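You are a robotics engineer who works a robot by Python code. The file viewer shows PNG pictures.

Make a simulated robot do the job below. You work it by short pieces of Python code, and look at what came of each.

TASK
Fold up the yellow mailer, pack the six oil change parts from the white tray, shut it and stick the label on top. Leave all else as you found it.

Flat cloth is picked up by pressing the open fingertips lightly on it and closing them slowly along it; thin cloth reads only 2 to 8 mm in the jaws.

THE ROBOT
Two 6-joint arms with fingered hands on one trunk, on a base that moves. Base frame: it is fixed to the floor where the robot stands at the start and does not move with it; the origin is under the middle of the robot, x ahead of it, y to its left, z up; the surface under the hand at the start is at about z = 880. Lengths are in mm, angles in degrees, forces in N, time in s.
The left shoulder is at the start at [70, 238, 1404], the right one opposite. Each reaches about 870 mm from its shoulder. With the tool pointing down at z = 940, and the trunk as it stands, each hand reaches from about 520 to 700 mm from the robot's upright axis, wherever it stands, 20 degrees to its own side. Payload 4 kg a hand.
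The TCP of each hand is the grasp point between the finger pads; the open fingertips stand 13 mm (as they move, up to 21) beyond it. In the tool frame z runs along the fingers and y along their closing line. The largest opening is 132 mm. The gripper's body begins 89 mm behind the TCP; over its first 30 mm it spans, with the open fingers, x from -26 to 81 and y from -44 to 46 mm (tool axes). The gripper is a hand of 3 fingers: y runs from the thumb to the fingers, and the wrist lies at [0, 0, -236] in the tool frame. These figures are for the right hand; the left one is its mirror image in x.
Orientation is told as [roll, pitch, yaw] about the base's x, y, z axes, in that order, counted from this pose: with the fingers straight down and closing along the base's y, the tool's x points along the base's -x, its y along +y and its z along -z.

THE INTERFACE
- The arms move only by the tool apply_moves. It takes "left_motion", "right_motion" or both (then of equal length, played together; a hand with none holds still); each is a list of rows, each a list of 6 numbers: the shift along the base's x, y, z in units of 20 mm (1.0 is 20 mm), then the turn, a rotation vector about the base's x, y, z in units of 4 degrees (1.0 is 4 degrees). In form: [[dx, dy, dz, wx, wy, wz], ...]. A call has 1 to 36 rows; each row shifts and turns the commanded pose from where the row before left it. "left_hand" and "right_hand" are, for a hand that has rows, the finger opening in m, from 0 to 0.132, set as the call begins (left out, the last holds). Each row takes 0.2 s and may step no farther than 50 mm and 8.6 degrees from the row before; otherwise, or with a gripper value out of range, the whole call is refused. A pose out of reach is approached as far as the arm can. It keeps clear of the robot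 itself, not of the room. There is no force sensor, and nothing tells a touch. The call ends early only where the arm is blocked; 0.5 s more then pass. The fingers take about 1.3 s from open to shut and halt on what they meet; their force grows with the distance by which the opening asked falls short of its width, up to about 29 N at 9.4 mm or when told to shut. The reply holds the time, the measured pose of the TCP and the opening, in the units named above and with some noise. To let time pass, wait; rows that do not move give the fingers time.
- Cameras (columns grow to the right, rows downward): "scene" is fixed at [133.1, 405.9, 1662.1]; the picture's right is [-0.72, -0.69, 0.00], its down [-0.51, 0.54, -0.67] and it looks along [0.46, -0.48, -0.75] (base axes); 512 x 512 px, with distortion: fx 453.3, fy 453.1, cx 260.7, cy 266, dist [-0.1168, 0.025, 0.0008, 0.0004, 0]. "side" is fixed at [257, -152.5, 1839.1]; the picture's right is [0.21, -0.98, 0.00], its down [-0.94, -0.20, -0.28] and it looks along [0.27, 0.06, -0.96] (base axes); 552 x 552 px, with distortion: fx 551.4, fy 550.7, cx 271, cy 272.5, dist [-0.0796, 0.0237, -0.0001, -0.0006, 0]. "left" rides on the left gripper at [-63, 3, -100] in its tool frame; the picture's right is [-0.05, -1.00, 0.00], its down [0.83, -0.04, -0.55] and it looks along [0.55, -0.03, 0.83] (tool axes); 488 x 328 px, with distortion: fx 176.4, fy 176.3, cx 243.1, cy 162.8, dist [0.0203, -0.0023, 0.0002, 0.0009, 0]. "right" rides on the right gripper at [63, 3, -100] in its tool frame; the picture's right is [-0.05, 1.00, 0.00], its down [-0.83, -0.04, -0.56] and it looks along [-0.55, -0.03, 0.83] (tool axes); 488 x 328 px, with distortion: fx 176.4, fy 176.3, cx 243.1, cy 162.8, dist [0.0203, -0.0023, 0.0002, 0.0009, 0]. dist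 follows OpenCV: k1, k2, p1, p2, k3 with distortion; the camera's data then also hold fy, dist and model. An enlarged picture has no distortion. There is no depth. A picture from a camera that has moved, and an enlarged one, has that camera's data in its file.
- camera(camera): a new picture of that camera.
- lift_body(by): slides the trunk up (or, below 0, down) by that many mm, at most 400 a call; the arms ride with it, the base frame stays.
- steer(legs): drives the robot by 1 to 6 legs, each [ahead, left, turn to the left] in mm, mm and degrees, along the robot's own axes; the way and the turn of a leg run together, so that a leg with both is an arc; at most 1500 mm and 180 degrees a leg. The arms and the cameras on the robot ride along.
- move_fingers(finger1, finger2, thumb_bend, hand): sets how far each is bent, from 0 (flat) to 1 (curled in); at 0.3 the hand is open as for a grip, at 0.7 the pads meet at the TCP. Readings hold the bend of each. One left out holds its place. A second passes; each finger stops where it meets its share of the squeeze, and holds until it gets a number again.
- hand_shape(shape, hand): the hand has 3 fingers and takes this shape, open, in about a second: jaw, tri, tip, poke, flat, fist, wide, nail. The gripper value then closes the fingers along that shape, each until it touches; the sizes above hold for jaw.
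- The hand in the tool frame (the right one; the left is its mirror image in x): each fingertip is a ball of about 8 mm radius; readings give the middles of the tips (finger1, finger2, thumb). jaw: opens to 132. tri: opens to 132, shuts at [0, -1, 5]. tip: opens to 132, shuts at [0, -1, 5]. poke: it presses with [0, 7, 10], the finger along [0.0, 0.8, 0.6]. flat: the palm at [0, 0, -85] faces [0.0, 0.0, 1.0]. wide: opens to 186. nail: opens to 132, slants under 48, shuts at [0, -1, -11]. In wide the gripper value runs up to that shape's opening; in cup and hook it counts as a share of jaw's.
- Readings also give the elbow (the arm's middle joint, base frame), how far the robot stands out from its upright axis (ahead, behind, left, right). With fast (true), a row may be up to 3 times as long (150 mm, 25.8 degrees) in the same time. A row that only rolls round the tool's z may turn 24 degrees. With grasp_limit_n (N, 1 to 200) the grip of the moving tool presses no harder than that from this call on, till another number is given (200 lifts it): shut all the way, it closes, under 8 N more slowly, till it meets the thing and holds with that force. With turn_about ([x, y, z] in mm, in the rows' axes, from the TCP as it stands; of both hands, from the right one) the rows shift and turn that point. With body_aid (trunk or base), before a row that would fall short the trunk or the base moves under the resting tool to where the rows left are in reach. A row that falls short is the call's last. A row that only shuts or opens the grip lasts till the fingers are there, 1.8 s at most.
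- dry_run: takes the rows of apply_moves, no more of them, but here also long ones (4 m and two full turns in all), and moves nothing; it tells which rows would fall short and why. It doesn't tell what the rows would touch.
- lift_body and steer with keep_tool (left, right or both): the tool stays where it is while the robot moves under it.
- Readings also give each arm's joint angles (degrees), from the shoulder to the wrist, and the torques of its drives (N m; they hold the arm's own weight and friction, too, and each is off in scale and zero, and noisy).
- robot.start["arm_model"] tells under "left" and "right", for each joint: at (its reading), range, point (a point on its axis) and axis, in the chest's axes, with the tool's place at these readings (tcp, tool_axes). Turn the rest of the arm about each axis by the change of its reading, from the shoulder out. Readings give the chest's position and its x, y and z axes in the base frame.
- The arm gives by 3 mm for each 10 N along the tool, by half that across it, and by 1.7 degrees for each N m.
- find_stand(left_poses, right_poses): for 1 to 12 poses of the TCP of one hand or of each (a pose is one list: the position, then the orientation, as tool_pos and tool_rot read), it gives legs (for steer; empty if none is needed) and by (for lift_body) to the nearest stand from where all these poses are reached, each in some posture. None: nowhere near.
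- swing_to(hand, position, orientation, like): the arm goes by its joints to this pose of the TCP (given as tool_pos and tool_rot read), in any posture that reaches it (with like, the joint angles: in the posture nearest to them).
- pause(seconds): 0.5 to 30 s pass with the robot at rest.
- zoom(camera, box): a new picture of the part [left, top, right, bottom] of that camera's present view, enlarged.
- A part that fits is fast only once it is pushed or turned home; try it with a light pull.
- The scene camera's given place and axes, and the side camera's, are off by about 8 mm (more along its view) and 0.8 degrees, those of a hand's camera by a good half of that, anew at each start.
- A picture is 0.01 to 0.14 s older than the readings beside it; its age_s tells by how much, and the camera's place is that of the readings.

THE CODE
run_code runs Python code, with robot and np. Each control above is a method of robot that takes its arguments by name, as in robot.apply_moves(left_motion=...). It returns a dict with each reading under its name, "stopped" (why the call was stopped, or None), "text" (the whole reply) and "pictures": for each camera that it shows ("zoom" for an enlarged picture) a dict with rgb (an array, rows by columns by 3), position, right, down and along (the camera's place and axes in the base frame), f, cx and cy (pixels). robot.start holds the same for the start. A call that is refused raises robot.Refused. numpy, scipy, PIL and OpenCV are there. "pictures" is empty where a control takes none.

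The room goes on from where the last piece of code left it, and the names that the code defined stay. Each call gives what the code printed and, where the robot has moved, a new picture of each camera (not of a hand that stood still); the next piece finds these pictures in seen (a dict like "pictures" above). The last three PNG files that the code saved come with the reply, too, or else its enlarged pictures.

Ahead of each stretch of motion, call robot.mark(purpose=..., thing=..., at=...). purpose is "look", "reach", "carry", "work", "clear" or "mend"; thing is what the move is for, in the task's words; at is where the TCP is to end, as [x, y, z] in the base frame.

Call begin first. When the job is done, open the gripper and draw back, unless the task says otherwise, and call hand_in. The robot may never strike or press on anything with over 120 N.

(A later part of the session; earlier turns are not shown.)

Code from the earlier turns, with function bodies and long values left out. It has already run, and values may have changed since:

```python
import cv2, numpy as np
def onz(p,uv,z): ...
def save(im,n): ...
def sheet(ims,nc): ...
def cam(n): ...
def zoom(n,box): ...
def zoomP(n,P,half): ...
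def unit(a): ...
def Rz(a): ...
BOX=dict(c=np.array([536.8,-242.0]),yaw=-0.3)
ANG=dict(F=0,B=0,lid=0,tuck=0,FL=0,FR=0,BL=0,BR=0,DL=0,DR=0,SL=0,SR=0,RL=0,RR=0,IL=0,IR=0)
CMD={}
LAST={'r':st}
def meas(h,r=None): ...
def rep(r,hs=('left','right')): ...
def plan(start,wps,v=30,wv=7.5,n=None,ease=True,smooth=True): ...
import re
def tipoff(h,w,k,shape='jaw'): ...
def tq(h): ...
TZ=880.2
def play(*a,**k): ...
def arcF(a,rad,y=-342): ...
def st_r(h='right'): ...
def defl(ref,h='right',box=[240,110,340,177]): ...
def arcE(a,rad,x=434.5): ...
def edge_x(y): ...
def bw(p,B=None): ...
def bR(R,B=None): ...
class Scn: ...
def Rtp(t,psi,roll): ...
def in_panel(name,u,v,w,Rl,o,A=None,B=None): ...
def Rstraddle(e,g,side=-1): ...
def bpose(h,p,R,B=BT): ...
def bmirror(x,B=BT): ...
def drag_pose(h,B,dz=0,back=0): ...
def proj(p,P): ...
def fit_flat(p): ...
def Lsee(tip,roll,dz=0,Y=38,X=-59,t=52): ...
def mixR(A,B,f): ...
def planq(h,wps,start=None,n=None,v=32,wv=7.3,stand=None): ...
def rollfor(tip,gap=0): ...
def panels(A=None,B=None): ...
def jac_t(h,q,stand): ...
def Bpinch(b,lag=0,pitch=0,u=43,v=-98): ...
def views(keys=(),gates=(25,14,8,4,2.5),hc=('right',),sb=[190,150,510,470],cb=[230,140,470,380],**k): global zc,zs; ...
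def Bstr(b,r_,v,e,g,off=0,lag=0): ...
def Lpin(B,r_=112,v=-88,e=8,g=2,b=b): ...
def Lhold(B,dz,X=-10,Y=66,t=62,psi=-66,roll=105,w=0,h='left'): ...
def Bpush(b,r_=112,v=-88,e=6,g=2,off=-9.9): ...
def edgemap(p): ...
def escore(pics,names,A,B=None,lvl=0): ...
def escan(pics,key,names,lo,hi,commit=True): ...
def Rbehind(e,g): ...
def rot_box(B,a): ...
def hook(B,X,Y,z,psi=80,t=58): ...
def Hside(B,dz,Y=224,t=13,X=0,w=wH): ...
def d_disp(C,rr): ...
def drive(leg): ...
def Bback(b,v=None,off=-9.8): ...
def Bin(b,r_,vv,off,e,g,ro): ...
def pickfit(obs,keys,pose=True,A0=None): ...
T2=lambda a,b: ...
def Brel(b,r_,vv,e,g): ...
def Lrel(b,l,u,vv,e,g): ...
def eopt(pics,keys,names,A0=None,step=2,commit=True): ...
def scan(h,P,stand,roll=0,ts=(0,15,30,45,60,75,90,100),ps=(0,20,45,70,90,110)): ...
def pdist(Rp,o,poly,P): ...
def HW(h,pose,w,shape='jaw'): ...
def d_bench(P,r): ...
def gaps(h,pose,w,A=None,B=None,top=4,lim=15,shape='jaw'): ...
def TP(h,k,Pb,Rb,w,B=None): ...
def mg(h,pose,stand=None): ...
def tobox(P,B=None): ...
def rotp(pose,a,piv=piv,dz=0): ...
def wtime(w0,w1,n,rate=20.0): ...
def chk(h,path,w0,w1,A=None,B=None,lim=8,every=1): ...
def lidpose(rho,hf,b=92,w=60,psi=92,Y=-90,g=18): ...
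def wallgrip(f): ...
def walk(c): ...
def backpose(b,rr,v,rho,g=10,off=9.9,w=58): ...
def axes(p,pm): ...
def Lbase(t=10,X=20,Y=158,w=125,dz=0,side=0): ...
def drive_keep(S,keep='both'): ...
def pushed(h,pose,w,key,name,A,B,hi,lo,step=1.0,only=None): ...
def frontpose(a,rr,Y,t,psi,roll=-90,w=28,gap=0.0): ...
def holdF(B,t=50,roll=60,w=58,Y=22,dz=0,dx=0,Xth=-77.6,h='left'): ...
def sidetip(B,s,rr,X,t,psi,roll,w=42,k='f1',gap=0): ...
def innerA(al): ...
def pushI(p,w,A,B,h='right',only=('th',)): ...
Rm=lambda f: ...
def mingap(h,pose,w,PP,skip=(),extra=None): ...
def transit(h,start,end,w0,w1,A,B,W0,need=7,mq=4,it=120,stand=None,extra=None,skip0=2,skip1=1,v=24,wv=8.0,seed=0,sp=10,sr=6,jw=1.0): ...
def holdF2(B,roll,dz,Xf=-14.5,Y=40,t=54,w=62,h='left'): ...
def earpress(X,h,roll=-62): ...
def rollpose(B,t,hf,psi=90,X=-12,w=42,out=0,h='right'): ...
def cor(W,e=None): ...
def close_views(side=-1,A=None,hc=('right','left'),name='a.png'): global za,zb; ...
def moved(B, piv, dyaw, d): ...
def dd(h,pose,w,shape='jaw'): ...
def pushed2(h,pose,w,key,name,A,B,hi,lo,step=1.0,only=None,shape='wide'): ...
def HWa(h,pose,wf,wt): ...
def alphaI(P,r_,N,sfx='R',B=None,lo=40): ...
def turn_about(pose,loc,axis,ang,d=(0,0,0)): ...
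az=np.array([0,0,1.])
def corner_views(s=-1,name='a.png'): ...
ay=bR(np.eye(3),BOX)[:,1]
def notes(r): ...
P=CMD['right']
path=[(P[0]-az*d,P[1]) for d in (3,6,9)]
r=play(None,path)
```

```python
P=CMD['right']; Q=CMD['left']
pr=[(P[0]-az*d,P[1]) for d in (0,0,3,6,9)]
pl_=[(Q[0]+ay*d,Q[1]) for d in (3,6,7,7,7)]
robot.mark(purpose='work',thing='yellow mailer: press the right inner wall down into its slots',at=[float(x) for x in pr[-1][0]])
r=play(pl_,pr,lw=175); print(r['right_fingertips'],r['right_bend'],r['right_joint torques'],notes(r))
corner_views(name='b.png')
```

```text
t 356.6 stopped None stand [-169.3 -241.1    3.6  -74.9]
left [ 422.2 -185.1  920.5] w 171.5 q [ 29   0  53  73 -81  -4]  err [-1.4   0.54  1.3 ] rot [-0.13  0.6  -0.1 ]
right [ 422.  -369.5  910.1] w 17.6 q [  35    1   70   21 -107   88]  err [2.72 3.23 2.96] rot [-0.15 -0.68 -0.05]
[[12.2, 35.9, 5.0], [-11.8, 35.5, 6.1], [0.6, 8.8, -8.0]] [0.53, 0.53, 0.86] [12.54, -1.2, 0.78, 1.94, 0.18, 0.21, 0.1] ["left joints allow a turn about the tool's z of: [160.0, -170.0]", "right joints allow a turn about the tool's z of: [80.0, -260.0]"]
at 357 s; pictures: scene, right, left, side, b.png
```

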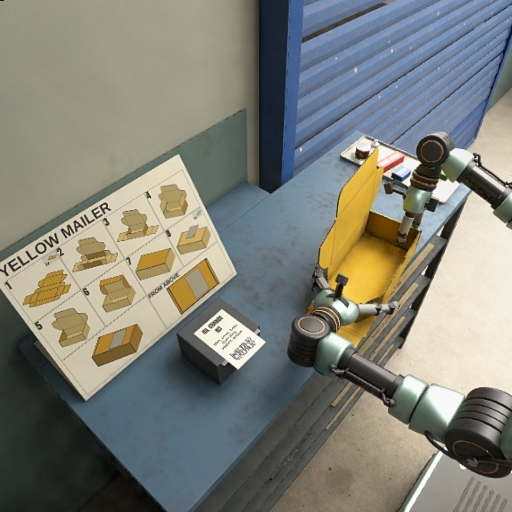

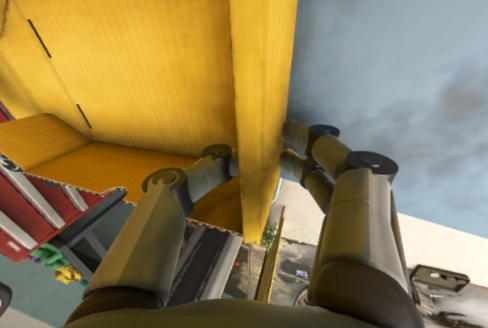

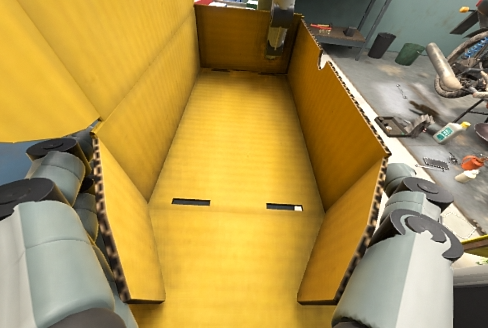

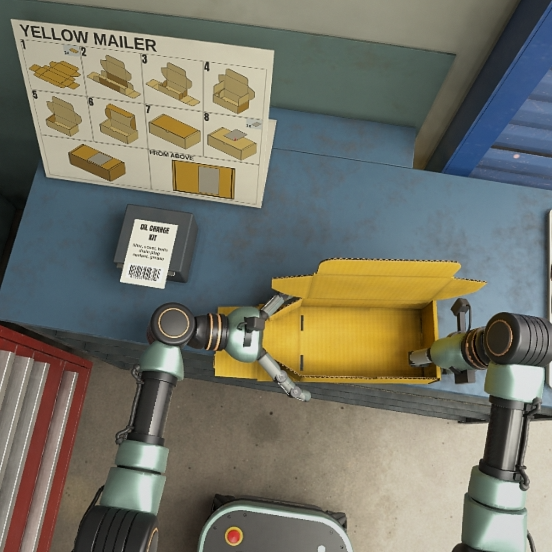

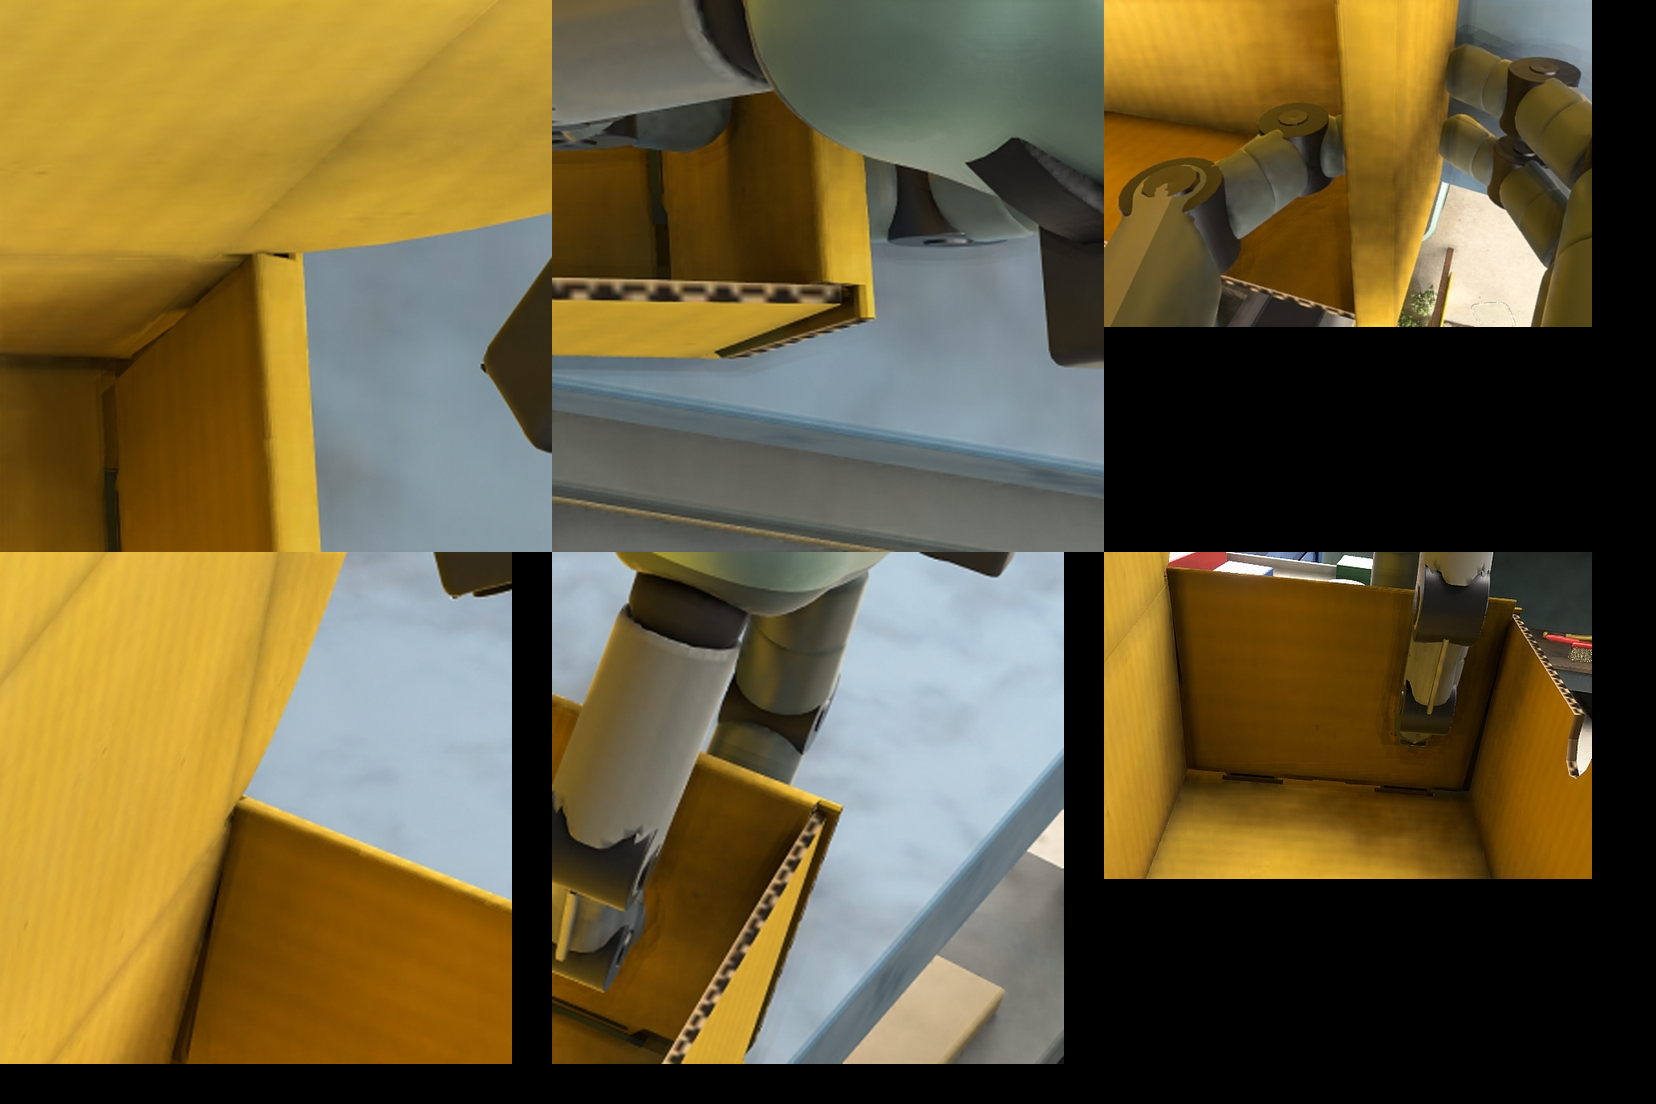

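```python
ANG.update(SR=90,RR=45,IR=135,lid=-5,B=92,F=92,BL=24,FL=26)
views(('lid',),hc=('left',),sb=[200,180,520,460],cb=[250,120,470,380])
ax=bR(np.eye(3),BOX)[:,0]; ay=bR(np.eye(3),BOX)[:,1]
pm=meas('right'); TT=np.array(LAST['r']['right_fingertips'])
for k,t in zip(('f1','f2','th'),TT): print(k,np.round(tobox(pm[0]+pm[1]@t),1))
print(np.round(Rz(-BOX['yaw'])@pm[1],2))
# palm outline: grid in the tool's x-z plane drawn on the scene picture, in the y-z plane too
ims=[]
for c_,hf in (('scene',42),('side',55)):
    z_=zoomP(c_,pm[0]+pm[1]@np.array([0,0,-105]),hf); im=z_['rgb'].copy()
    for y in (-44,0,46):
        for zz in (-87,-119):
            u=proj(z_,pm[0]+np.array([[-26,y,zz],[26,y,zz]])@pm[1].T).round().astype(int); cv2.line(im,tuple(map(int,u[0])),tuple(map(int,u[1])),(255,0,0) if zz==-87 else (0,255,0),1)
    for x in (-26,26):
        for zz in (-87,-119):
            u=proj(z_,pm[0]+np.array([[x,-44,zz],[x,46,zz]])@pm[1].T).round().astype(int); cv2.line(im,tuple(map(int,u[0])),tuple(map(int,u[1])),(255,0,0) if zz==-87 else (0,255,0),1)
    ims.append(im)
pl_=meas('left')
for c_,hf in (('scene',55),):
    z_=zoomP(c_,pl_[0]+pl_[1]@np.array([0,0,-105]),hf); ims.append(z_['rgb'])
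ims.append(zoom('left',[215,0,335,80])['rgb'])
save(sheet(ims,2),'b.png')
```

```text
box [ 437.43 -278.75   11.03] {'lid': (-5.8, 9)} n 581 rms 1.01
f1 [ -20.1 -118.1   13. ]
f2 [ -44.1 -117.6   12.3]
th [-31.8 -97.1  34.5]
[[ 1.    0.01 -0.01]
 [ 0.01 -0.94  0.34]
 [-0.01 -0.34 -0.94]]
at 357 s; pictures: a.png, b.png
```

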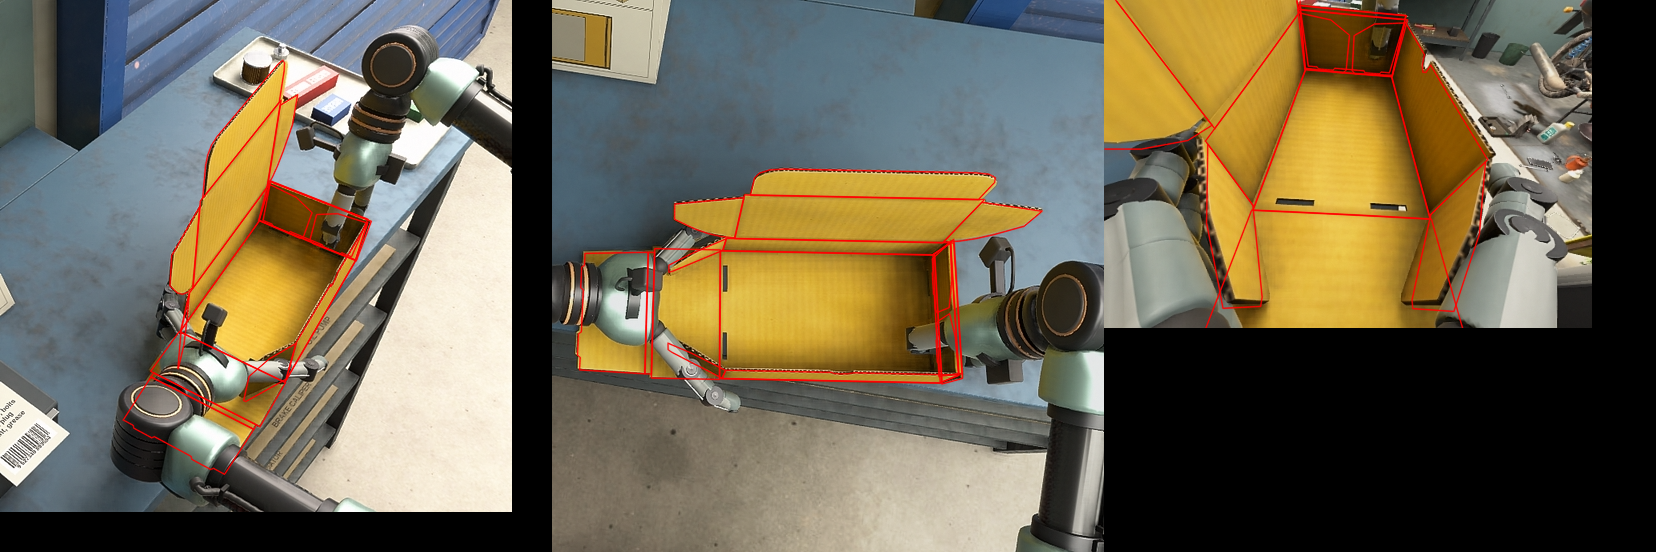

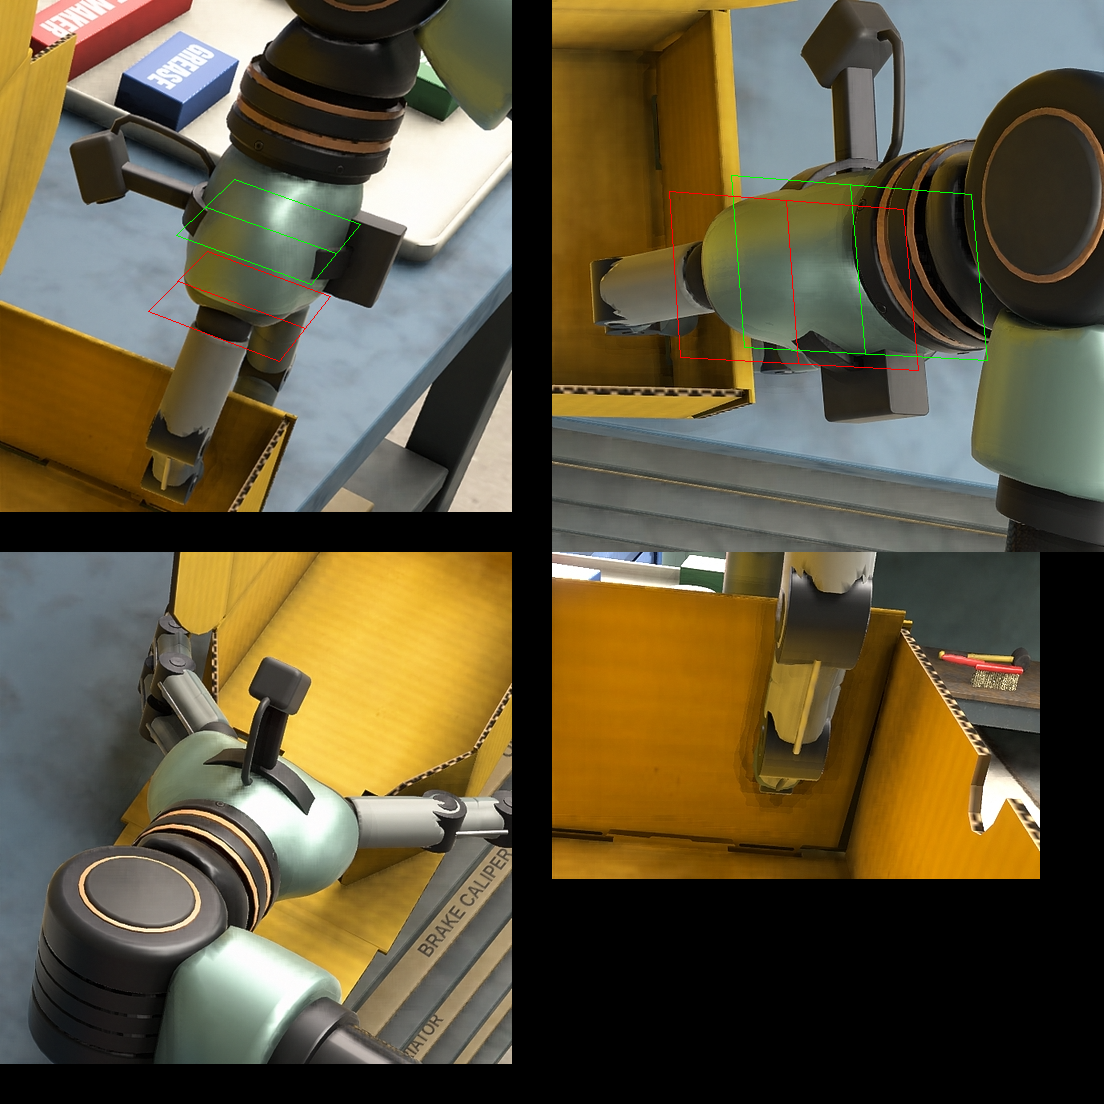

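```python
print('left',np.round(tobox(meas('left')[0]),1))
P=CMD['right']; F2=(-12,35.5,6)
def lean(ph,s,dz=5.0,dy=0.0): return turn_about(P,F2,ay,-ph,ax*s+az*dz+ay*dy)
e=np.array([2.5,3.2,-2.0])
palm=np.array([[x,y,z] for x,z in ((-18,-89),(-25,-100),(-27,-115)) for y in np.arange(-30,31,2.)])
def palm_low(q):
    Q=np.array([tobox(p) for p in q[0]+e+palm@q[1].T]); m=np.abs(Q[:,1]+107)<5
    i=np.where(m)[0][Q[m,2].argmin()] if m.any() else None
    return None if i is None else (np.round(Q[i]).tolist(),palm[i].tolist())
for ph,s in ((0,0),(10,20),(20,42),(30,65),(38,80),(44,80),(48,80),(52,80),(58,80)):
    q=lean(ph,s)
    print(ph,s,mg('right',q),[np.round(tobox(q[0]+e+q[1]@t)).astype(int).tolist() for t in TT],palm_low(q),[g for g in gaps('right',(q[0]+e,q[1]),20,ANG,BOX,12,15) if g[1] in('lid','DR','tuck','bench','F','B')])
```

```text
left [ 3.  94.8 40.3]
0 0 (8, [36, 1, 68, 22, -107, 87]) [[-21, -118, 13], [-45, -117, 12], [-32, -97, 34]] ([-49.0, -111.0, 116.0], [-18.0, -6.0, -89.0]) [(10.2, 'bench', 'f1tip'), (11.1, 'F', 'f2tip', 18, 101), (14.2, 'DR', 'cam', 26, 53)]
10 20 (15, [31, 2, 75, 23, -100, 85]) [[-1, -118, 17], [-25, -117, 12], [-16, -97, 36]] ([-47.0, -111.0, 114.0], [-18.0, -6.0, -89.0]) [(10.5, 'bench', 'f2tip')]
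20 42 (23, [27, 2, 80, 24, -91, 82]) [[20, -118, 21], [-3, -117, 12], [2, -97, 37]] ([-42.0, -111.0, 108.0], [-18.0, -6.0, -89.0]) [(10.2, 'bench', 'f2tip')]
30 65 (25, [24, 3, 83, 26, -81, 78]) [[41, -118, 25], [20, -117, 12], [20, -97, 38]] ([-35.0, -111.0, 100.0], [-18.0, -6.0, -89.0]) [(9.7, 'bench', 'f2tip')]
38 80 (26, [21, 3, 84, 29, -72, 74]) [[54, -118, 28], [35, -117, 12], [32, -97, 38]] ([-32.0, -111.0, 91.0], [-18.0, -6.0, -89.0]) [(5.3, 'B', 'f1tip', 31, -101), (9.1, 'bench', 'f2tip')]
44 80 (26, [17, 4, 87, 31, -66, 71]) [[52, -118, 29], [35, -117, 12], [29, -97, 37]] ([-40.0, -111.0, 84.0], [-18.0, -6.0, -89.0]) [(7.4, 'B', 'f1tip', 33, -101), (8.6, 'bench', 'f2tip')]
48 80 (26, [14, 4, 88, 33, -61, 69]) [[51, -118, 31], [35, -117, 12], [27, -97, 37]] ([-45.0, -111.0, 78.0], [-18.0, -6.0, -89.0]) [(8.3, 'bench', 'f2tip'), (8.9, 'B', 'f1tip', 33, -101), (9.9, 'F', 'palm', 96, 109)]
52 80 (27, [12, 4, 89, 36, -57, 66]) [[50, -118, 32], [35, -117, 12], [26, -97, 36]] ([-49.0, -111.0, 73.0], [-18.0, -6.0, -89.0]) [(2.0, 'F', 'palm', 90, 109), (7.9, 'bench', 'f2tip'), (10.5, 'B', 'f1tip', 34, -101)]
58 80 (27, [9, 5, 90, 40, -49, 60]) [[48, -118, 33], [35, -117, 12], [23, -97, 35]] ([-55.0, -111.0, 64.0], [-18.0, -6.0, -89.0]) [(-9.4, 'F', 'palm', 80, 109), (7.3, 'bench', 'f2tip'), (12.9, 'B', 'f1tip', 35, -101)]
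at 357 s; pictures: none, as the robot has not moved
```

```python
Q=CMD['left']; Q1=(Q[0]+ay*5-ax*2.5,Q[1])
pl_=plan(Q,[Q1],n=2)
pr=[lean(0,0,dz) for dz in (1.5,3,4,4)]+[lean(ph,s,5.5,0.02*s) for ph,s in ((2,5),(7,17),(13.5,31),(20,45),(26.5,59),(33,72),(38,82),(40,86))]
robot.mark(purpose='work',thing='yellow mailer: bring the palm over the top of the right inner wall',at=[float(x) for x in pr[-1][0]])
r=play(pl_,pr,lw=134); print(r['right_fingertips'],r['left_fingertips'],r['right_joint torques'])
views(('lid',),hc=('left',),sb=[200,180,520,460],cb=[250,120,470,380])
pm=meas('right'); TT=np.array(r['right_fingertips'])
for k,t in zip(('f1','f2','th'),TT): print(k,np.round(tobox(pm[0]+pm[1]@t),1))
corner_views(name='b.png')
```

```text
t 360.3 stopped None stand [-169.3 -241.1    3.6  -74.9]
left [ 419.8 -180.5  919. ] w 154.7 q [ 28   0  55  73 -81  -4]  err [-0.39  0.72 -0.2 ] rot [-0.04  0.63  0.1 ]
right [ 488.  -354.7  915.7] w 13.8 q [ 19   3  86  29 -70  73]  err [-1.52  2.59 -0.54] rot [ 0.03 -0.34  0.46]
[[12.8, 33.4, 4.0], [-12.3, 37.9, 5.9], [0.8, 9.7, -7.3]] [[-11.7, 79.2, 1.6], [11.3, 77.9, 2.9], [0.0, -85.1, -3.1]] [15.38, -1.16, 0.73, 7.02, 0.51, 0.94, 0.19]
box [ 415.58 -289.43   16.49] {'lid': (-14.1, 3)} n 164 rms 1.49
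f1 [  68.  -114.7   32.1]
f2 [  50.4 -117.    13.6]
th [ 48.4 -94.6  38.8]
at 360 s; pictures: scene, right, left, side, a.png, b.png
```

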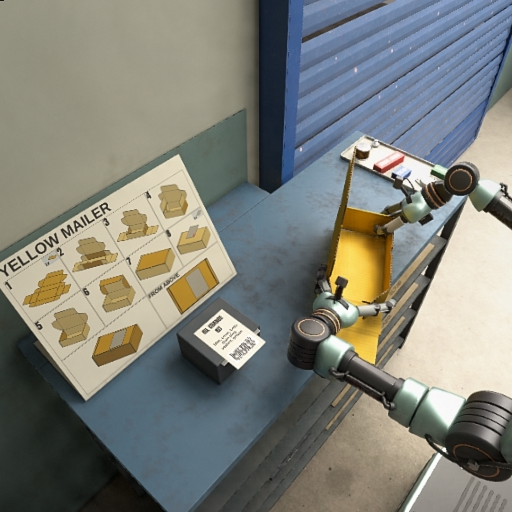

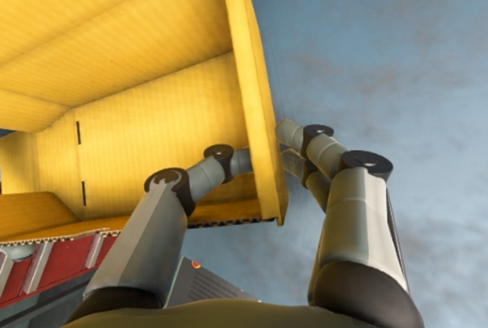

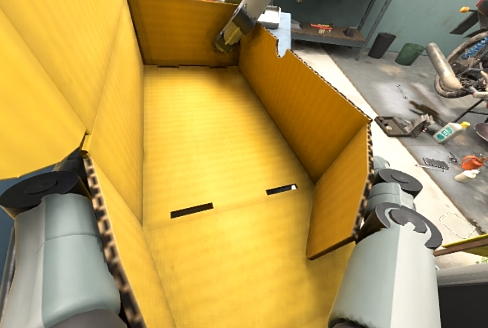

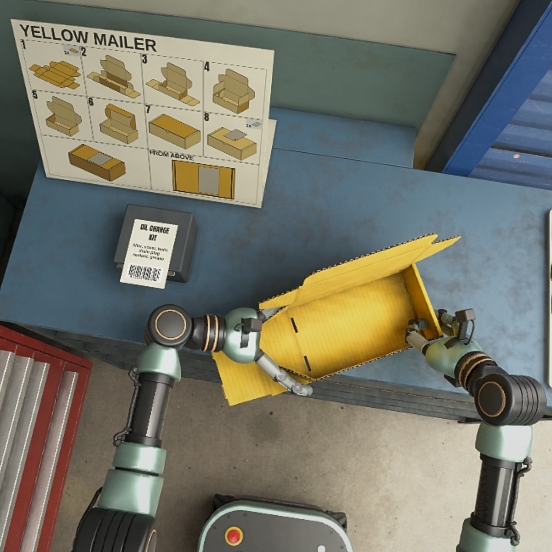

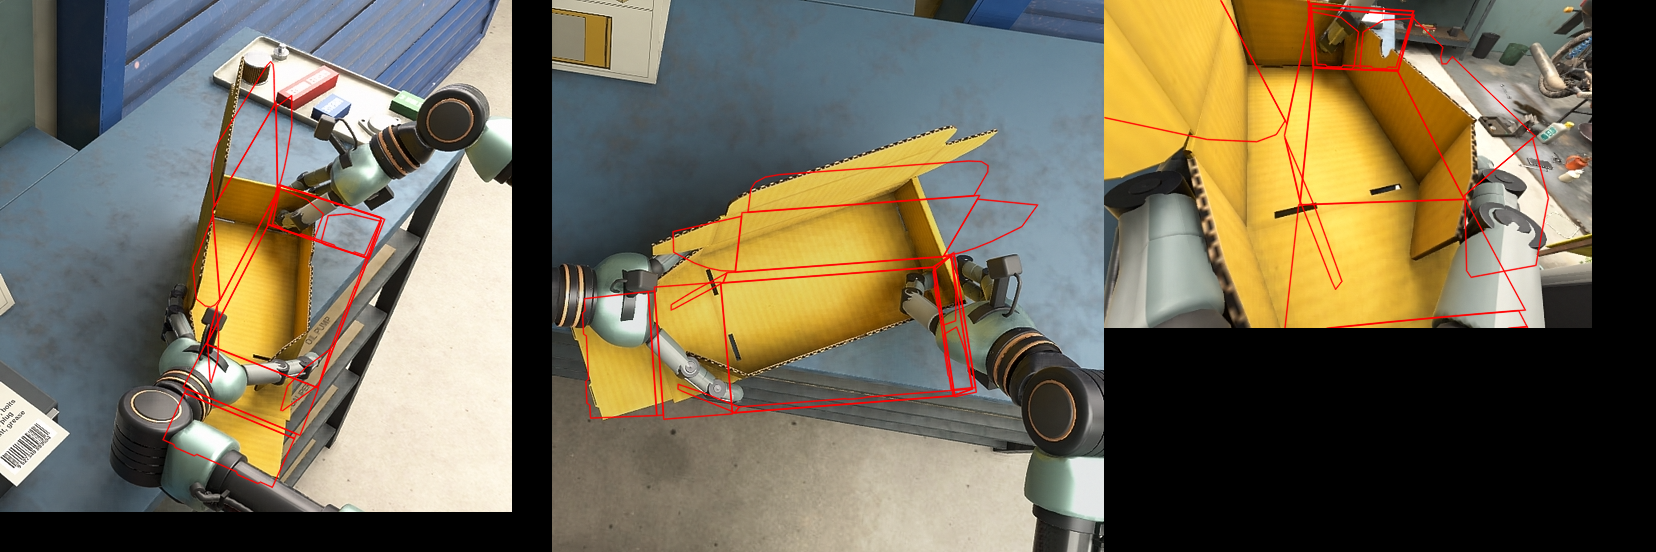

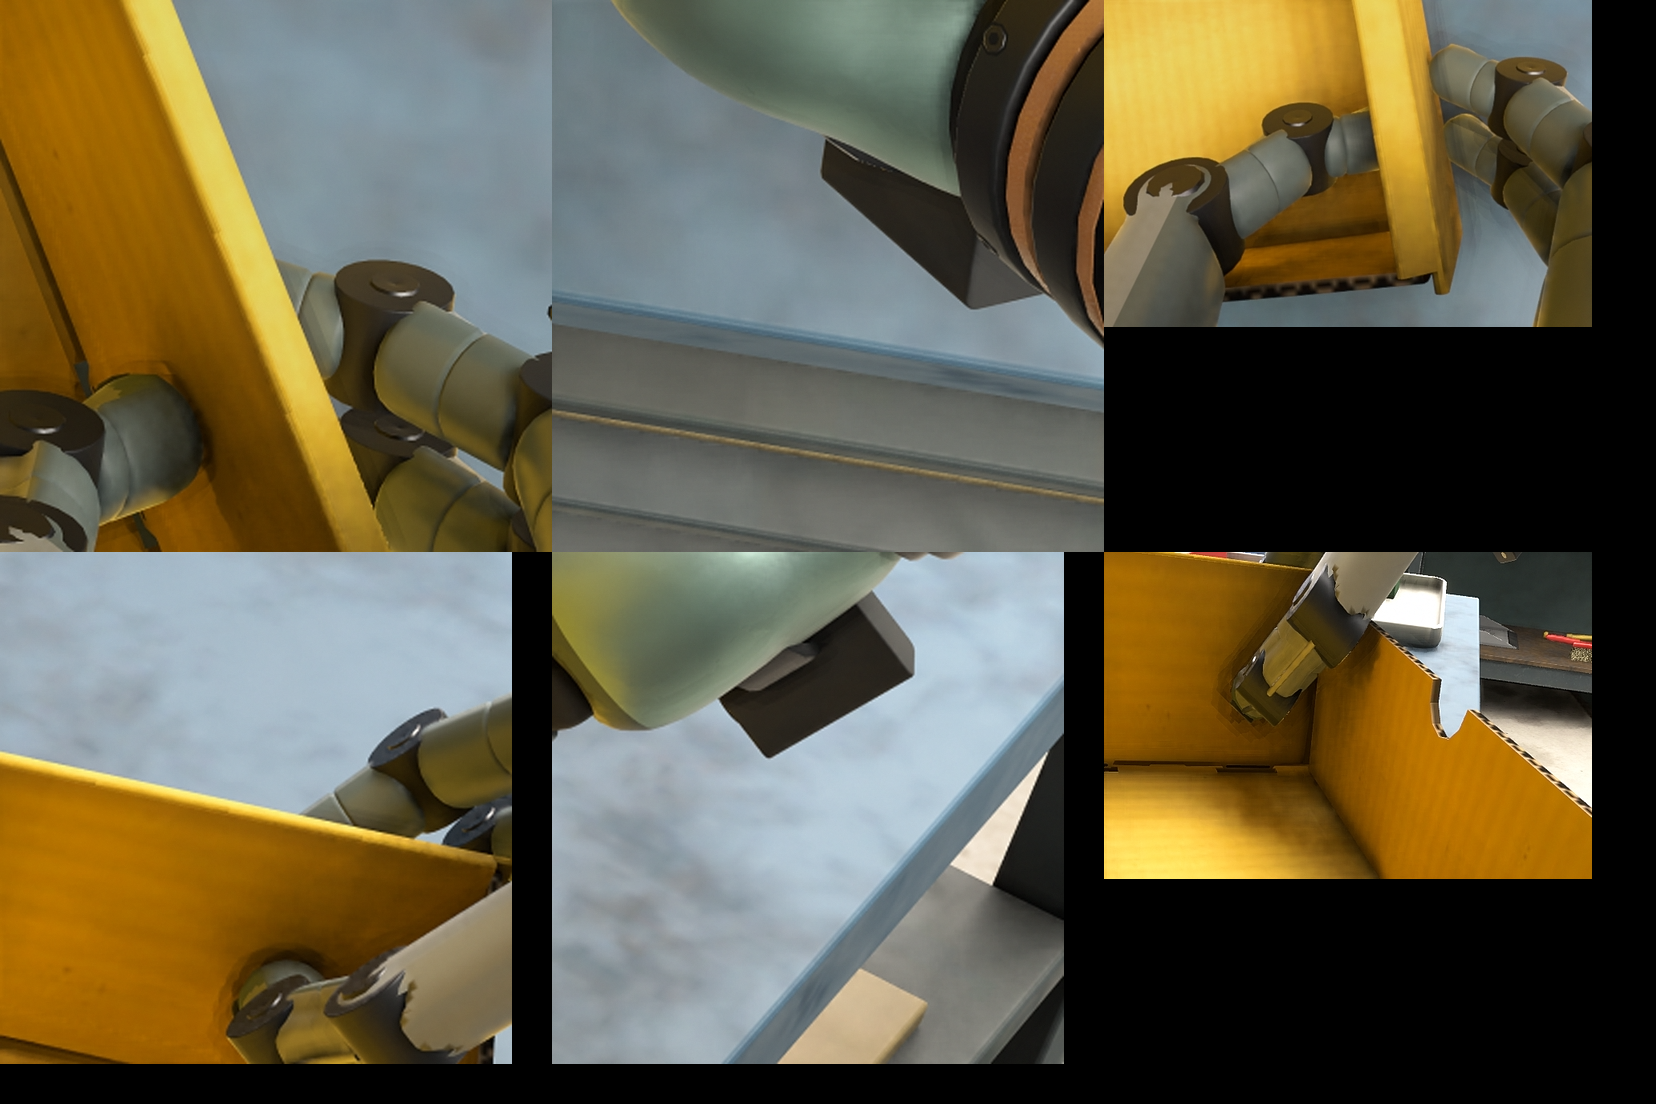

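```python
BOX.update(c=np.array([478.,-262.]),yaw=33.); ANG.update(lid=-5,BL=10,FL=50)
views(('lid',),hc=('left',),sb=[190,170,510,450],cb=[250,120,470,380])
pm=meas('right')
for k,t in zip(('f1','f2','th'),TT): print(k,np.round(tobox(pm[0]+pm[1]@t),1))
print(np.round(Rz(-BOX['yaw'])@pm[1],2))
pm=meas('left')
for k,t in zip(('f1','f2','th'),LAST['r']['left_fingertips']): print('L',k,np.round(tobox(pm[0]+pm[1]@np.array(t)),1))
```

```text
box [ 470.42 -267.7    30.69] {'lid': (0.7, 8)} n 472 rms 1.19
f1 [ -20.5 -118.5   32.1]
f2 [ -38.1 -116.4   13.6]
th [-34.6 -94.2  38.8]
[[ 0.73 -0.1   0.67]
 [-0.25 -0.96  0.13]
 [ 0.63 -0.26 -0.73]]
L f1 [74.2 70.  48.6]
L f2 [74.7 76.1 26.3]
L th [-78.5 131.4  40.7]
at 360 s; pictures: a.png
```

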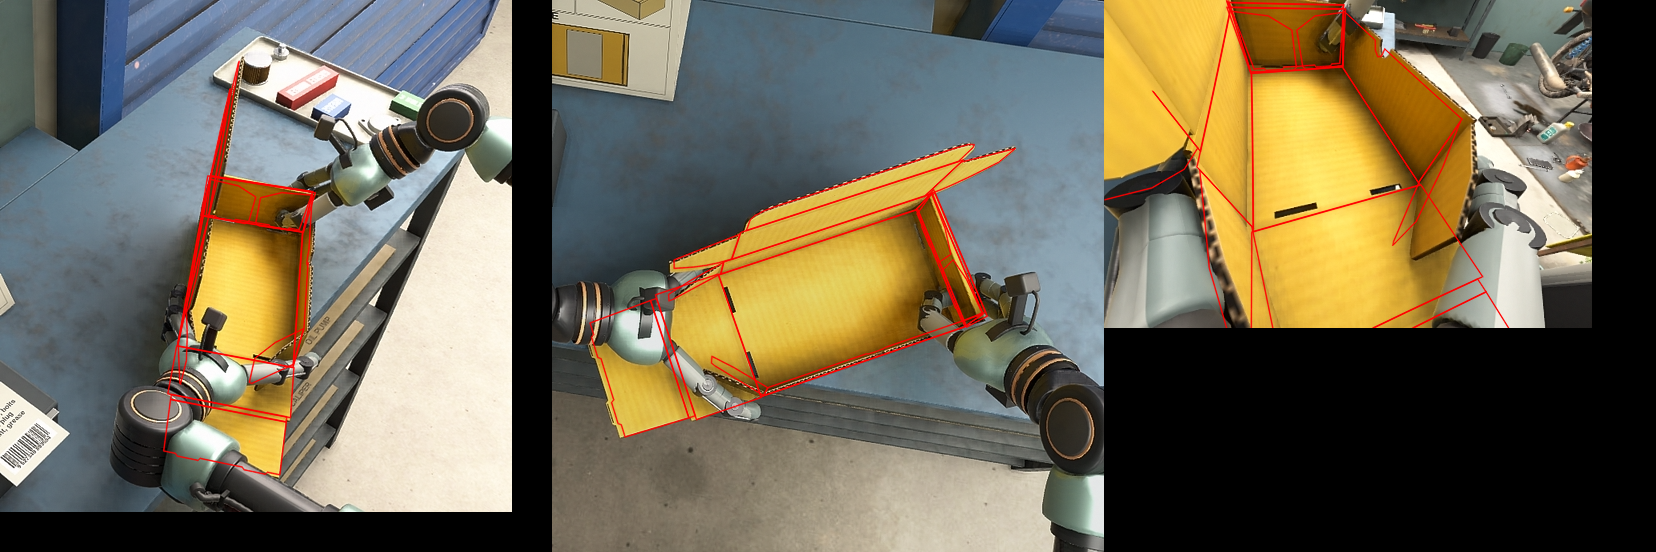

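```python
ANG.update(F=87,B=92,lid=0)
ax=bR(np.eye(3),BOX)[:,0]; ay=bR(np.eye(3),BOX)[:,1]
pm=meas('left'); print(np.round(tobox(pm[0]),1),np.round(Rz(-BOX['yaw'])@pm[1],2),gaps('left',pm,146,ANG,BOX,8,15,'wide'))
A9={**ANG,'F':91,'BL':30,'FL':60}
for t,psi,h in ((72,-110,40),(78,-110,36),(78,-104,36),(80,-110,33)):
    Rb=Rtp(t,psi,90); w=151/np.cos(np.radians(psi+90))-17
    p=(bw((-75.5,101,h),BOX)-bR(Rb)@tipoff('left',w,'th','wide'),bR(Rb))
    print(t,psi,round(w),np.round(tobox(p[0])),mg('left',p),[np.round(tobox(p[0]+p[1]@tipoff('left',w,k,'wide'))).tolist() for k in ('f1','f2')],pushed2('left',p,w,'FL','FL',A9,BOX,100,0,only=('th','palm')),gaps('left',p,w,A9,BOX,8,12,'wide'),dd('left',p,w,'wide'))
```

```text
[  1.  100.8  38.8] [[ 0.09  0.94 -0.31]
 [ 0.3  -0.33 -0.9 ]
 [-0.95 -0.01 -0.31]] [(0.1, 'BL', 'palm', 77, -62), (2.0, 'B', 'f1tip', 47, 70), (4.9, 'DL', 'f1', 20, 4), (6.6, 'lid', 'f1', -9, 108), (7.6, 'FL', 'thtip', 4, 38), (8.2, 'F', 'thtip', 38, -127)]
72 -110 144 [ 0. 74. 40.] (15, [33, -2, 47, 72, -79, -7]) [[74.0, 43.0, 51.0], [77.0, 50.0, 29.0]] (100.0, 'thtip', -2, 43) [(-6.5, 'DL', 'f1', 15, -3), (-6.3, 'BL', 'palm', 66, -64), (-5.7, 'F', 'thtip', 43, -114), (-5.7, 'FL', 'thtip', 0, 43), (-5.1, 'B', 'f1', 70, 110), (-3.4, 'lid', 'f1', 0, 103)] 35.8
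78 -110 144 [ 0. 74. 36.] (8, [36, -1, 37, 80, -79, -16]) [[75.0, 44.0, 48.0], [76.0, 48.0, 24.0]] (100.0, 'thtip', -2, 38) [(-12.6, 'BL', 'palm', 67, -50), (-5.5, 'FL', 'thtip', 0, 38), (-5.4, 'F', 'thtip', 38, -114), (-4.1, 'B', 'f1', 60, 113), (1.6, 'lid', 'f1', -10, 105), (2.4, 'DL', 'f1', 18, 7)] 24.3
78 -104 139 [ 1. 85. 37.] (19, [27, 0, 51, 80, -75, -9]) [[75.0, 61.0, 48.0], [76.0, 66.0, 24.0]] (100.0, 'thtip', -3, 38) [(-5.0, 'B', 'f1', 57, 115), (-5.0, 'BL', 'f1', 0, -57), (-4.3, 'F', 'thtip', 38, -115), (-4.3, 'FL', 'thtip', 0, 38), (4.5, 'DL', 'f1', 20, 9), (4.6, 'lid', 'f1', -12, 107)] 46.2
80 -110 144 [ 0. 75. 33.] (4, [38, -1, 31, 83, -79, -20]) [[75.0, 44.0, 45.0], [76.0, 48.0, 21.0]] (100.0, 'thtip', -2, 34) [(-12.2, 'BL', 'palm', 68, -43), (-5.4, 'F', 'thtip', 34, -114), (-5.4, 'FL', 'thtip', 0, 34), (-3.8, 'B', 'f1', 54, 114), (5.6, 'lid', 'f1', -15, 106), (6.7, 'DL', 'cam', 56, -49)] 22.9
at 360 s; pictures: none, as the robot has not moved
```

```python
Rb=Rtp(76,-110,90); w=152
p=(bw((-80,108,37),BOX)-bR(Rb)@tipoff('left',w,'th','wide'),bR(Rb))
print(np.round(tobox(p[0])),mg('left',p),gaps('left',p,w,A9,BOX,8,12,'wide'),dd('left',p,w,'wide'))
path=plan(CMD['left'],cor([p],np.array([0.5,-0.8,0])),v=8)
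path=path+[path[-1]]*3
robot.mark(purpose='mend',thing='yellow mailer: hold it against turning',at=[float(x) for x in path[-1][0]])
r=play(path,None,lw=138); print(r['left_fingertips'],r['right_fingertips'],r['left_joint torques'])
ANG.update(F=91,BL=20,FL=60)
views(('lid',),hc=('left',),sb=[190,170,510,450],cb=[250,120,470,380])
pm=meas('left')
for k,t in zip(('f1','f2','th'),LAST['r']['left_fingertips']): print('L',k,np.round(tobox(pm[0]+pm[1]@np.array(t)),1))
pm=meas('right')
for k,t in zip(('f1','f2','th'),LAST['r']['right_fingertips']): print('R',k,np.round(tobox(pm[0]+pm[1]@np.array(t)),1))
```

```text
[-1. 78. 37.] (11, [34, -1, 42, 77, -79, -12]) [(-9.9, 'BL', 'palm', 70, -54), (-2.1, 'B', 'f1', 62, 116), (1.2, 'F', 'thtip', 37, -114), (1.2, 'FL', 'thtip', -6, 37), (1.3, 'DL', 'f1', 21, 4), (2.1, 'lid', 'f1', -7, 108)] 27.7
t 362.1 stopped None stand [-169.3 -241.1    3.6  -74.9]
left [ 429.1 -196.8  916.9] w 140.5 q [ 32  -1  45  77 -80 -10]  err [-1.22  5.51  0.09] rot [0.2  0.93 0.51]
right [ 489.3 -358.   914.7] w 14.8 q [ 19   3  86  29 -70  74]  err [-0.22 -0.71 -1.54] rot [-0.37 -0.32  0.14]
[[-11.6, 75.9, 3.7], [12.0, 75.8, 4.2], [-0.5, -82.8, -0.8]] [[12.1, 34.9, 5.1], [-12.2, 41.3, 5.8], [0.1, 11.4, -9.9]] [10.32, -5.78, -0.37, 4.86, 1.63, -0.8, -0.14]
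box [ 469.58 -273.3    30.91] {'lid': (-2.6, 63)} n 664 rms 0.99
L f1 [74.  54.7 45.9]
L f2 [75.4 59.9 22.9]
L th [-73.1 114.9  38.6]
R f1 [ -18.1 -118.8   29.6]
R f2 [ -36.1 -118.8   12.1]
R th [-34.4 -94.9  38.9]
at 362 s; pictures: scene, right, left, side, a.png
```

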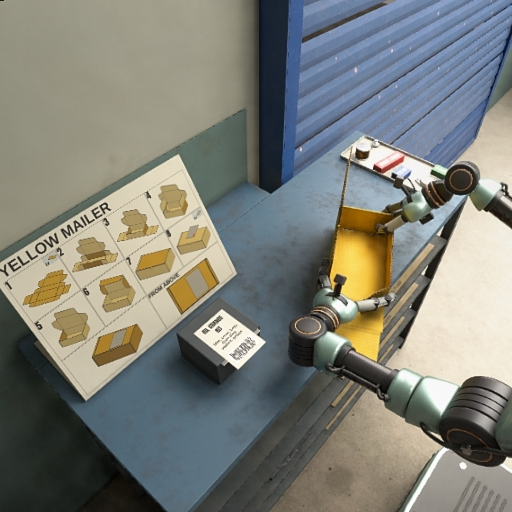

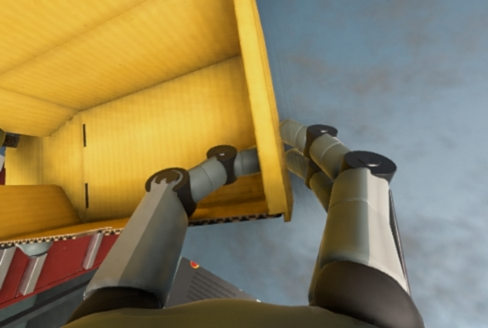

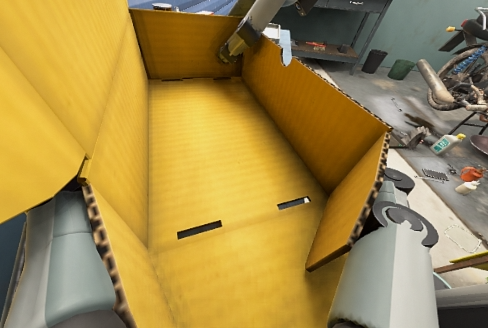

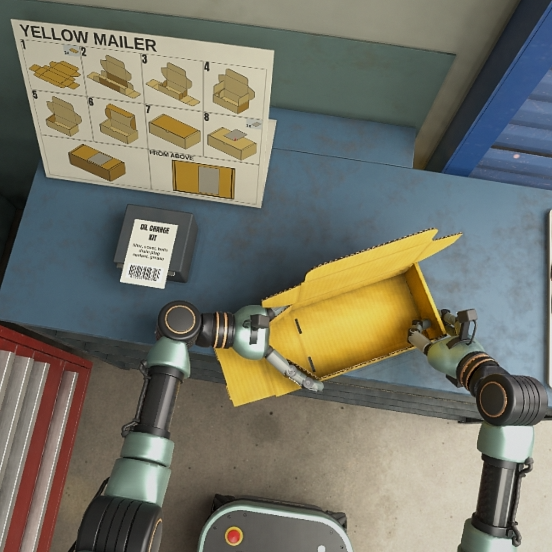

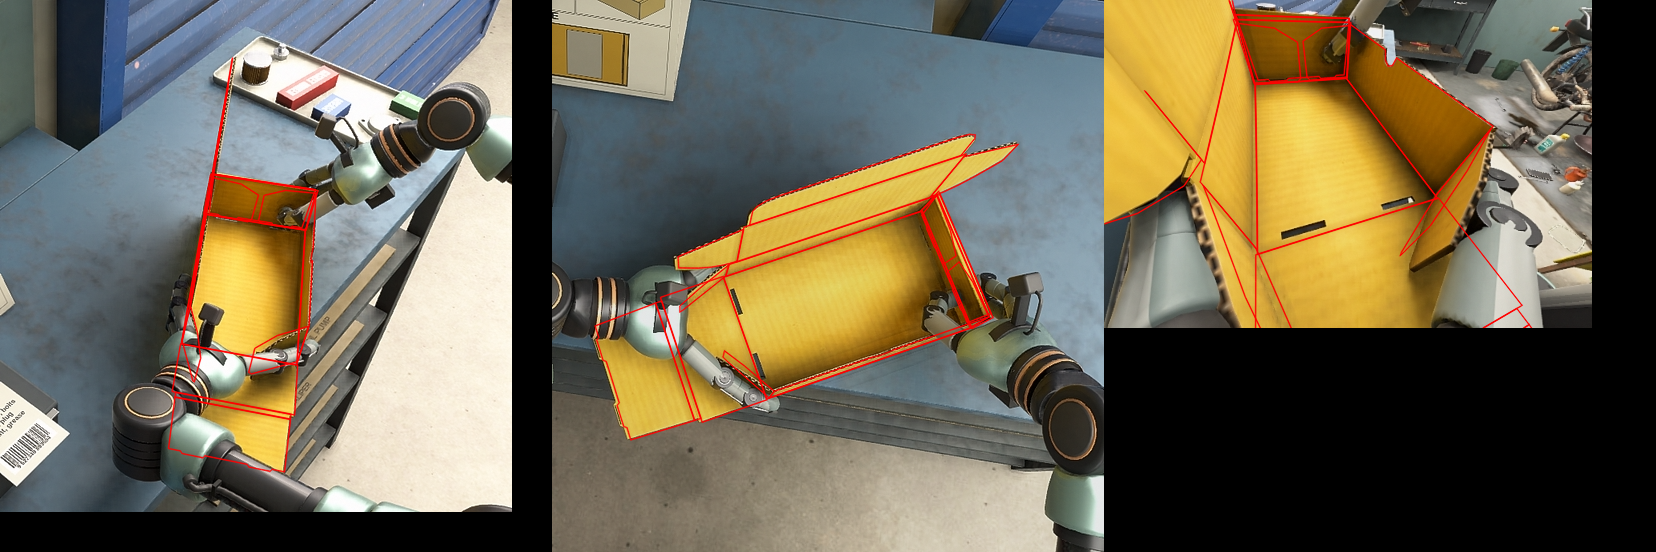

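```python
pr_=cam('right'); pm=meas('right')
z_=zoom('right',[110,90,430,305]); save(z_['rgb'],'a.png')
def ray_tool(p,uv):
    a=onz(p,uv,TZ); o=np.array(p['position'],float); d=unit(a-o)
    return pm[1].T@(o-pm[0]),pm[1].T@d
for nm,uv,x in (('th mid',(164,180),11.5),('th dist',(222,152),10),('f1 mid',(364,162),23.5),('f1 dist',(321,131),22)):
    o,d=ray_tool(pr_,uv); s=(x-o[0])/d[0]; print(nm,np.round(o+s*d,1))
print(LAST['r']['right_fingertips'])
```

```text
Traceback (most recent call last):
  File "code226", line 8, in <module>
    o,d=ray_tool(pr_,uv); s=(x-o[0])/d[0]; print(nm,np.round(o+s*d,1))
        ~~~~~~~~^^^^^^^^
  File "code226", line 6, in ray_tool
    return pm[1].T@(o-pm[0]),pm[1].T@d
                             ~~~~~~~^~
ValueError: matmul: Input operand 1 has a mismatch in its core dimension 0, with gufunc signature (n?,k),(k,m?)->(n?,m?) (size 1 is different from 3)
at 362 s; pictures: a.png
```

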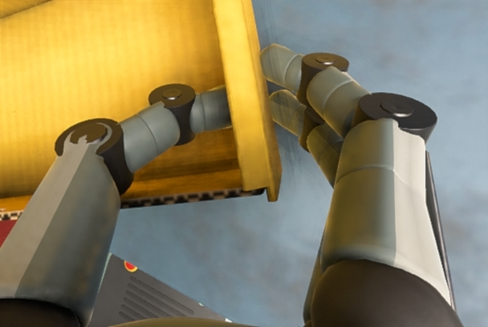

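```python
def ray_tool(p,uv):
    a=np.array(onz(p,uv,TZ)).ravel(); o=np.array(p['position'],float).ravel(); d=unit(a-o)
    return pm[1].T@(o-pm[0]),pm[1].T@d
for nm,uv,x in (('th mid',(88,135),11.5),('th dist',(171,94),10),('f1 mid',(397,106),23.5),('f1 dist',(325,60),22)):
    o,d=ray_tool(z_,uv); s=(x-o[0])/d[0]; print(nm,np.round(o+s*d,1))
print(LAST['r']['right_fingertips'])
```

```text
th mid [ 11.5 -27.4 -45.5]
th dist [ 10.   -6.  -20.7]
f1 mid [ 23.5  51.8 -54.1]
f1 dist [ 22.   46.9 -22.9]
[[12.1, 34.9, 5.1], [-12.2, 41.3, 5.8], [0.1, 11.4, -9.9]]
at 362 s; pictures: none, as the robot has not moved
```

```python
ax=bR(np.eye(3),BOX)[:,0]; ay=bR(np.eye(3),BOX)[:,1]
def seg(a,b,r,nm,n=14): return [(np.array(a,float)+(np.array(b,float)-a)*f,r,nm) for f in np.linspace(0,1,n)]
HS=seg((0,-33,-100),(0,-27.4,-45.5),12,'thP')+seg((0,-27.4,-45.5),(0,-6,-20.7),10.3,'thM')+seg((-12,33,-100),(-12,55,-52),12,'f2P')+seg((-12,55,-52),(-12,50,-22),10.3,'f2M')
for y in np.arange(-30,31,3.):
    xw=np.interp(y,[-30,0,30],[2,8,12]); HS+=[(np.array([-xw,y,-104.]),15,'palm'),(np.array([-xw-3,y*0.9,-116.]),15,'palm2')]
HP=np.array([h_[0] for h_ in HS]); HR=np.array([h_[1] for h_ in HS]); HN=[h_[2] for h_ in HS]
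pm=meas('right'); f2=(-12,37,5.8)
def inbox(q): return (q[0]+HP@q[1].T-np.r_[BOX['c'],TZ])@Rz(BOX['yaw'])
for yaw in (0,8,14,20):
    q0=turn_about(pm,f2,az,yaw)
    for dl in np.arange(0,45,1.):
        q=turn_about(q0,f2,ay,-dl); Q=inbox(q)
        d=np.hypot(Q[:,1]+106,Q[:,2]-76.3)-HR-1.25; i=d.argmin()
        if d[i]<=0:
            tp=[np.round(tobox(q[0]+q[1]@np.array(t))).tolist() for t in ((12,35,5),f2,(0,10,-9))]
            print('yaw',yaw,'more lean',dl,HN[i],HP[i],'at',np.round(Q[i]),'normal from vertical',round(np.degrees(np.arctan2(Q[i,1]+106,Q[i,2]-76.3))),tp,mg('right',(q[0]+ax*70,q[1]))); break
```

```text
yaw 0 more lean 6.0 palm [ -10.8   21.  -104. ] at [-115. -112.   91.] normal from vertical -24 [[-20.0, -119.0, 31.0], [-35.0, -115.0, 13.0], [-36.0, -93.0, 39.0]] (22, [29, -1, 68, 31, -58, 67])
yaw 8 more lean 9.0 palm [  -9.2    9.  -104. ] at [-118. -111.   90.] normal from vertical -19 [[-21.0, -116.0, 32.0], [-35.0, -115.0, 13.0], [-41.0, -93.0, 38.0]] (25, [29, 2, 66, 41, -59, 55])
yaw 14 more lean 10.0 palm [  -8.4    3.  -104. ] at [-120. -113.   91.] normal from vertical -24 [[-21.0, -115.0, 32.0], [-35.0, -115.0, 13.0], [-43.0, -94.0, 38.0]] (26, [31, 4, 63, 46, -61, 47])
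yaw 20 more lean 12.0 palm [  -6.8   -6.  -104. ] at [-124. -111.   91.] normal from vertical -20 [[-22.0, -113.0, 33.0], [-35.0, -115.0, 13.0], [-46.0, -94.0, 37.0]] (28, [32, 5, 59, 52, -63, 38])
at 362 s; pictures: none, as the robot has not moved
```

```python
P=CMD['right']
path=[(P[0]+ax*s-ay*o+az*1.0,P[1]) for s,o in ((0,4),(5,6),(14,6),(24,6),(34,6),(40,6))]
robot.mark(purpose='work',thing='yellow mailer: bring the palm over the top of the right inner wall',at=[float(x) for x in path[-1][0]])
r=play(None,path); print(r['left_fingertips'],r['right_fingertips'],r['left_joint torques'],r['right_joint torques'])
def state(keys=('lid',),hc=('left',)):
    views(keys,hc=hc,sb=[190,170,510,450],cb=[250,120,470,380])
    for h in ('left','right'):
        pm=meas(h); print(h,[np.round(tobox(pm[0]+pm[1]@np.array(t))).astype(int).tolist() for t in LAST['r'][h+'_fingertips']])
state()
```

```text
t 363.8 stopped None stand [-169.3 -241.1    3.6  -74.9]
left [ 429.6 -197.1  916.3] w 137.1 q [ 31  -1  47  77 -79  -9]  err [-0.72  5.21 -0.51] rot [0.3  0.93 1.31]
right [ 528.3 -343.9  916.7] w 14.8 q [ 26   1  76  27 -67  72]  err [ 1.38 -2.01 -0.54] rot [-0.5  -0.45  0.02]
[[-11.6, 75.9, 3.7], [12.0, 74.9, 3.7], [0.4, -80.9, 0.6]] [[12.1, 34.9, 5.1], [-12.0, 42.1, 6.4], [0.5, 12.8, -10.6]] [11.27, -6.64, -0.02, 4.35, 1.91, -1.43, -0.26] [16.68, -8.08, 0.99, 7.06, 1.78, 0.0, 0.17]
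box [ 479.37 -273.63   39.91] {'lid': (-3.6, 5)} n 560 rms 1.21
left [[75, 49, 45], [77, 55, 22], [-61, 128, 37]]
right [[-5, -122, 32], [-22, -120, 14], [-18, -97, 41]]
at 364 s; pictures: scene, right, left, side, a.png
```

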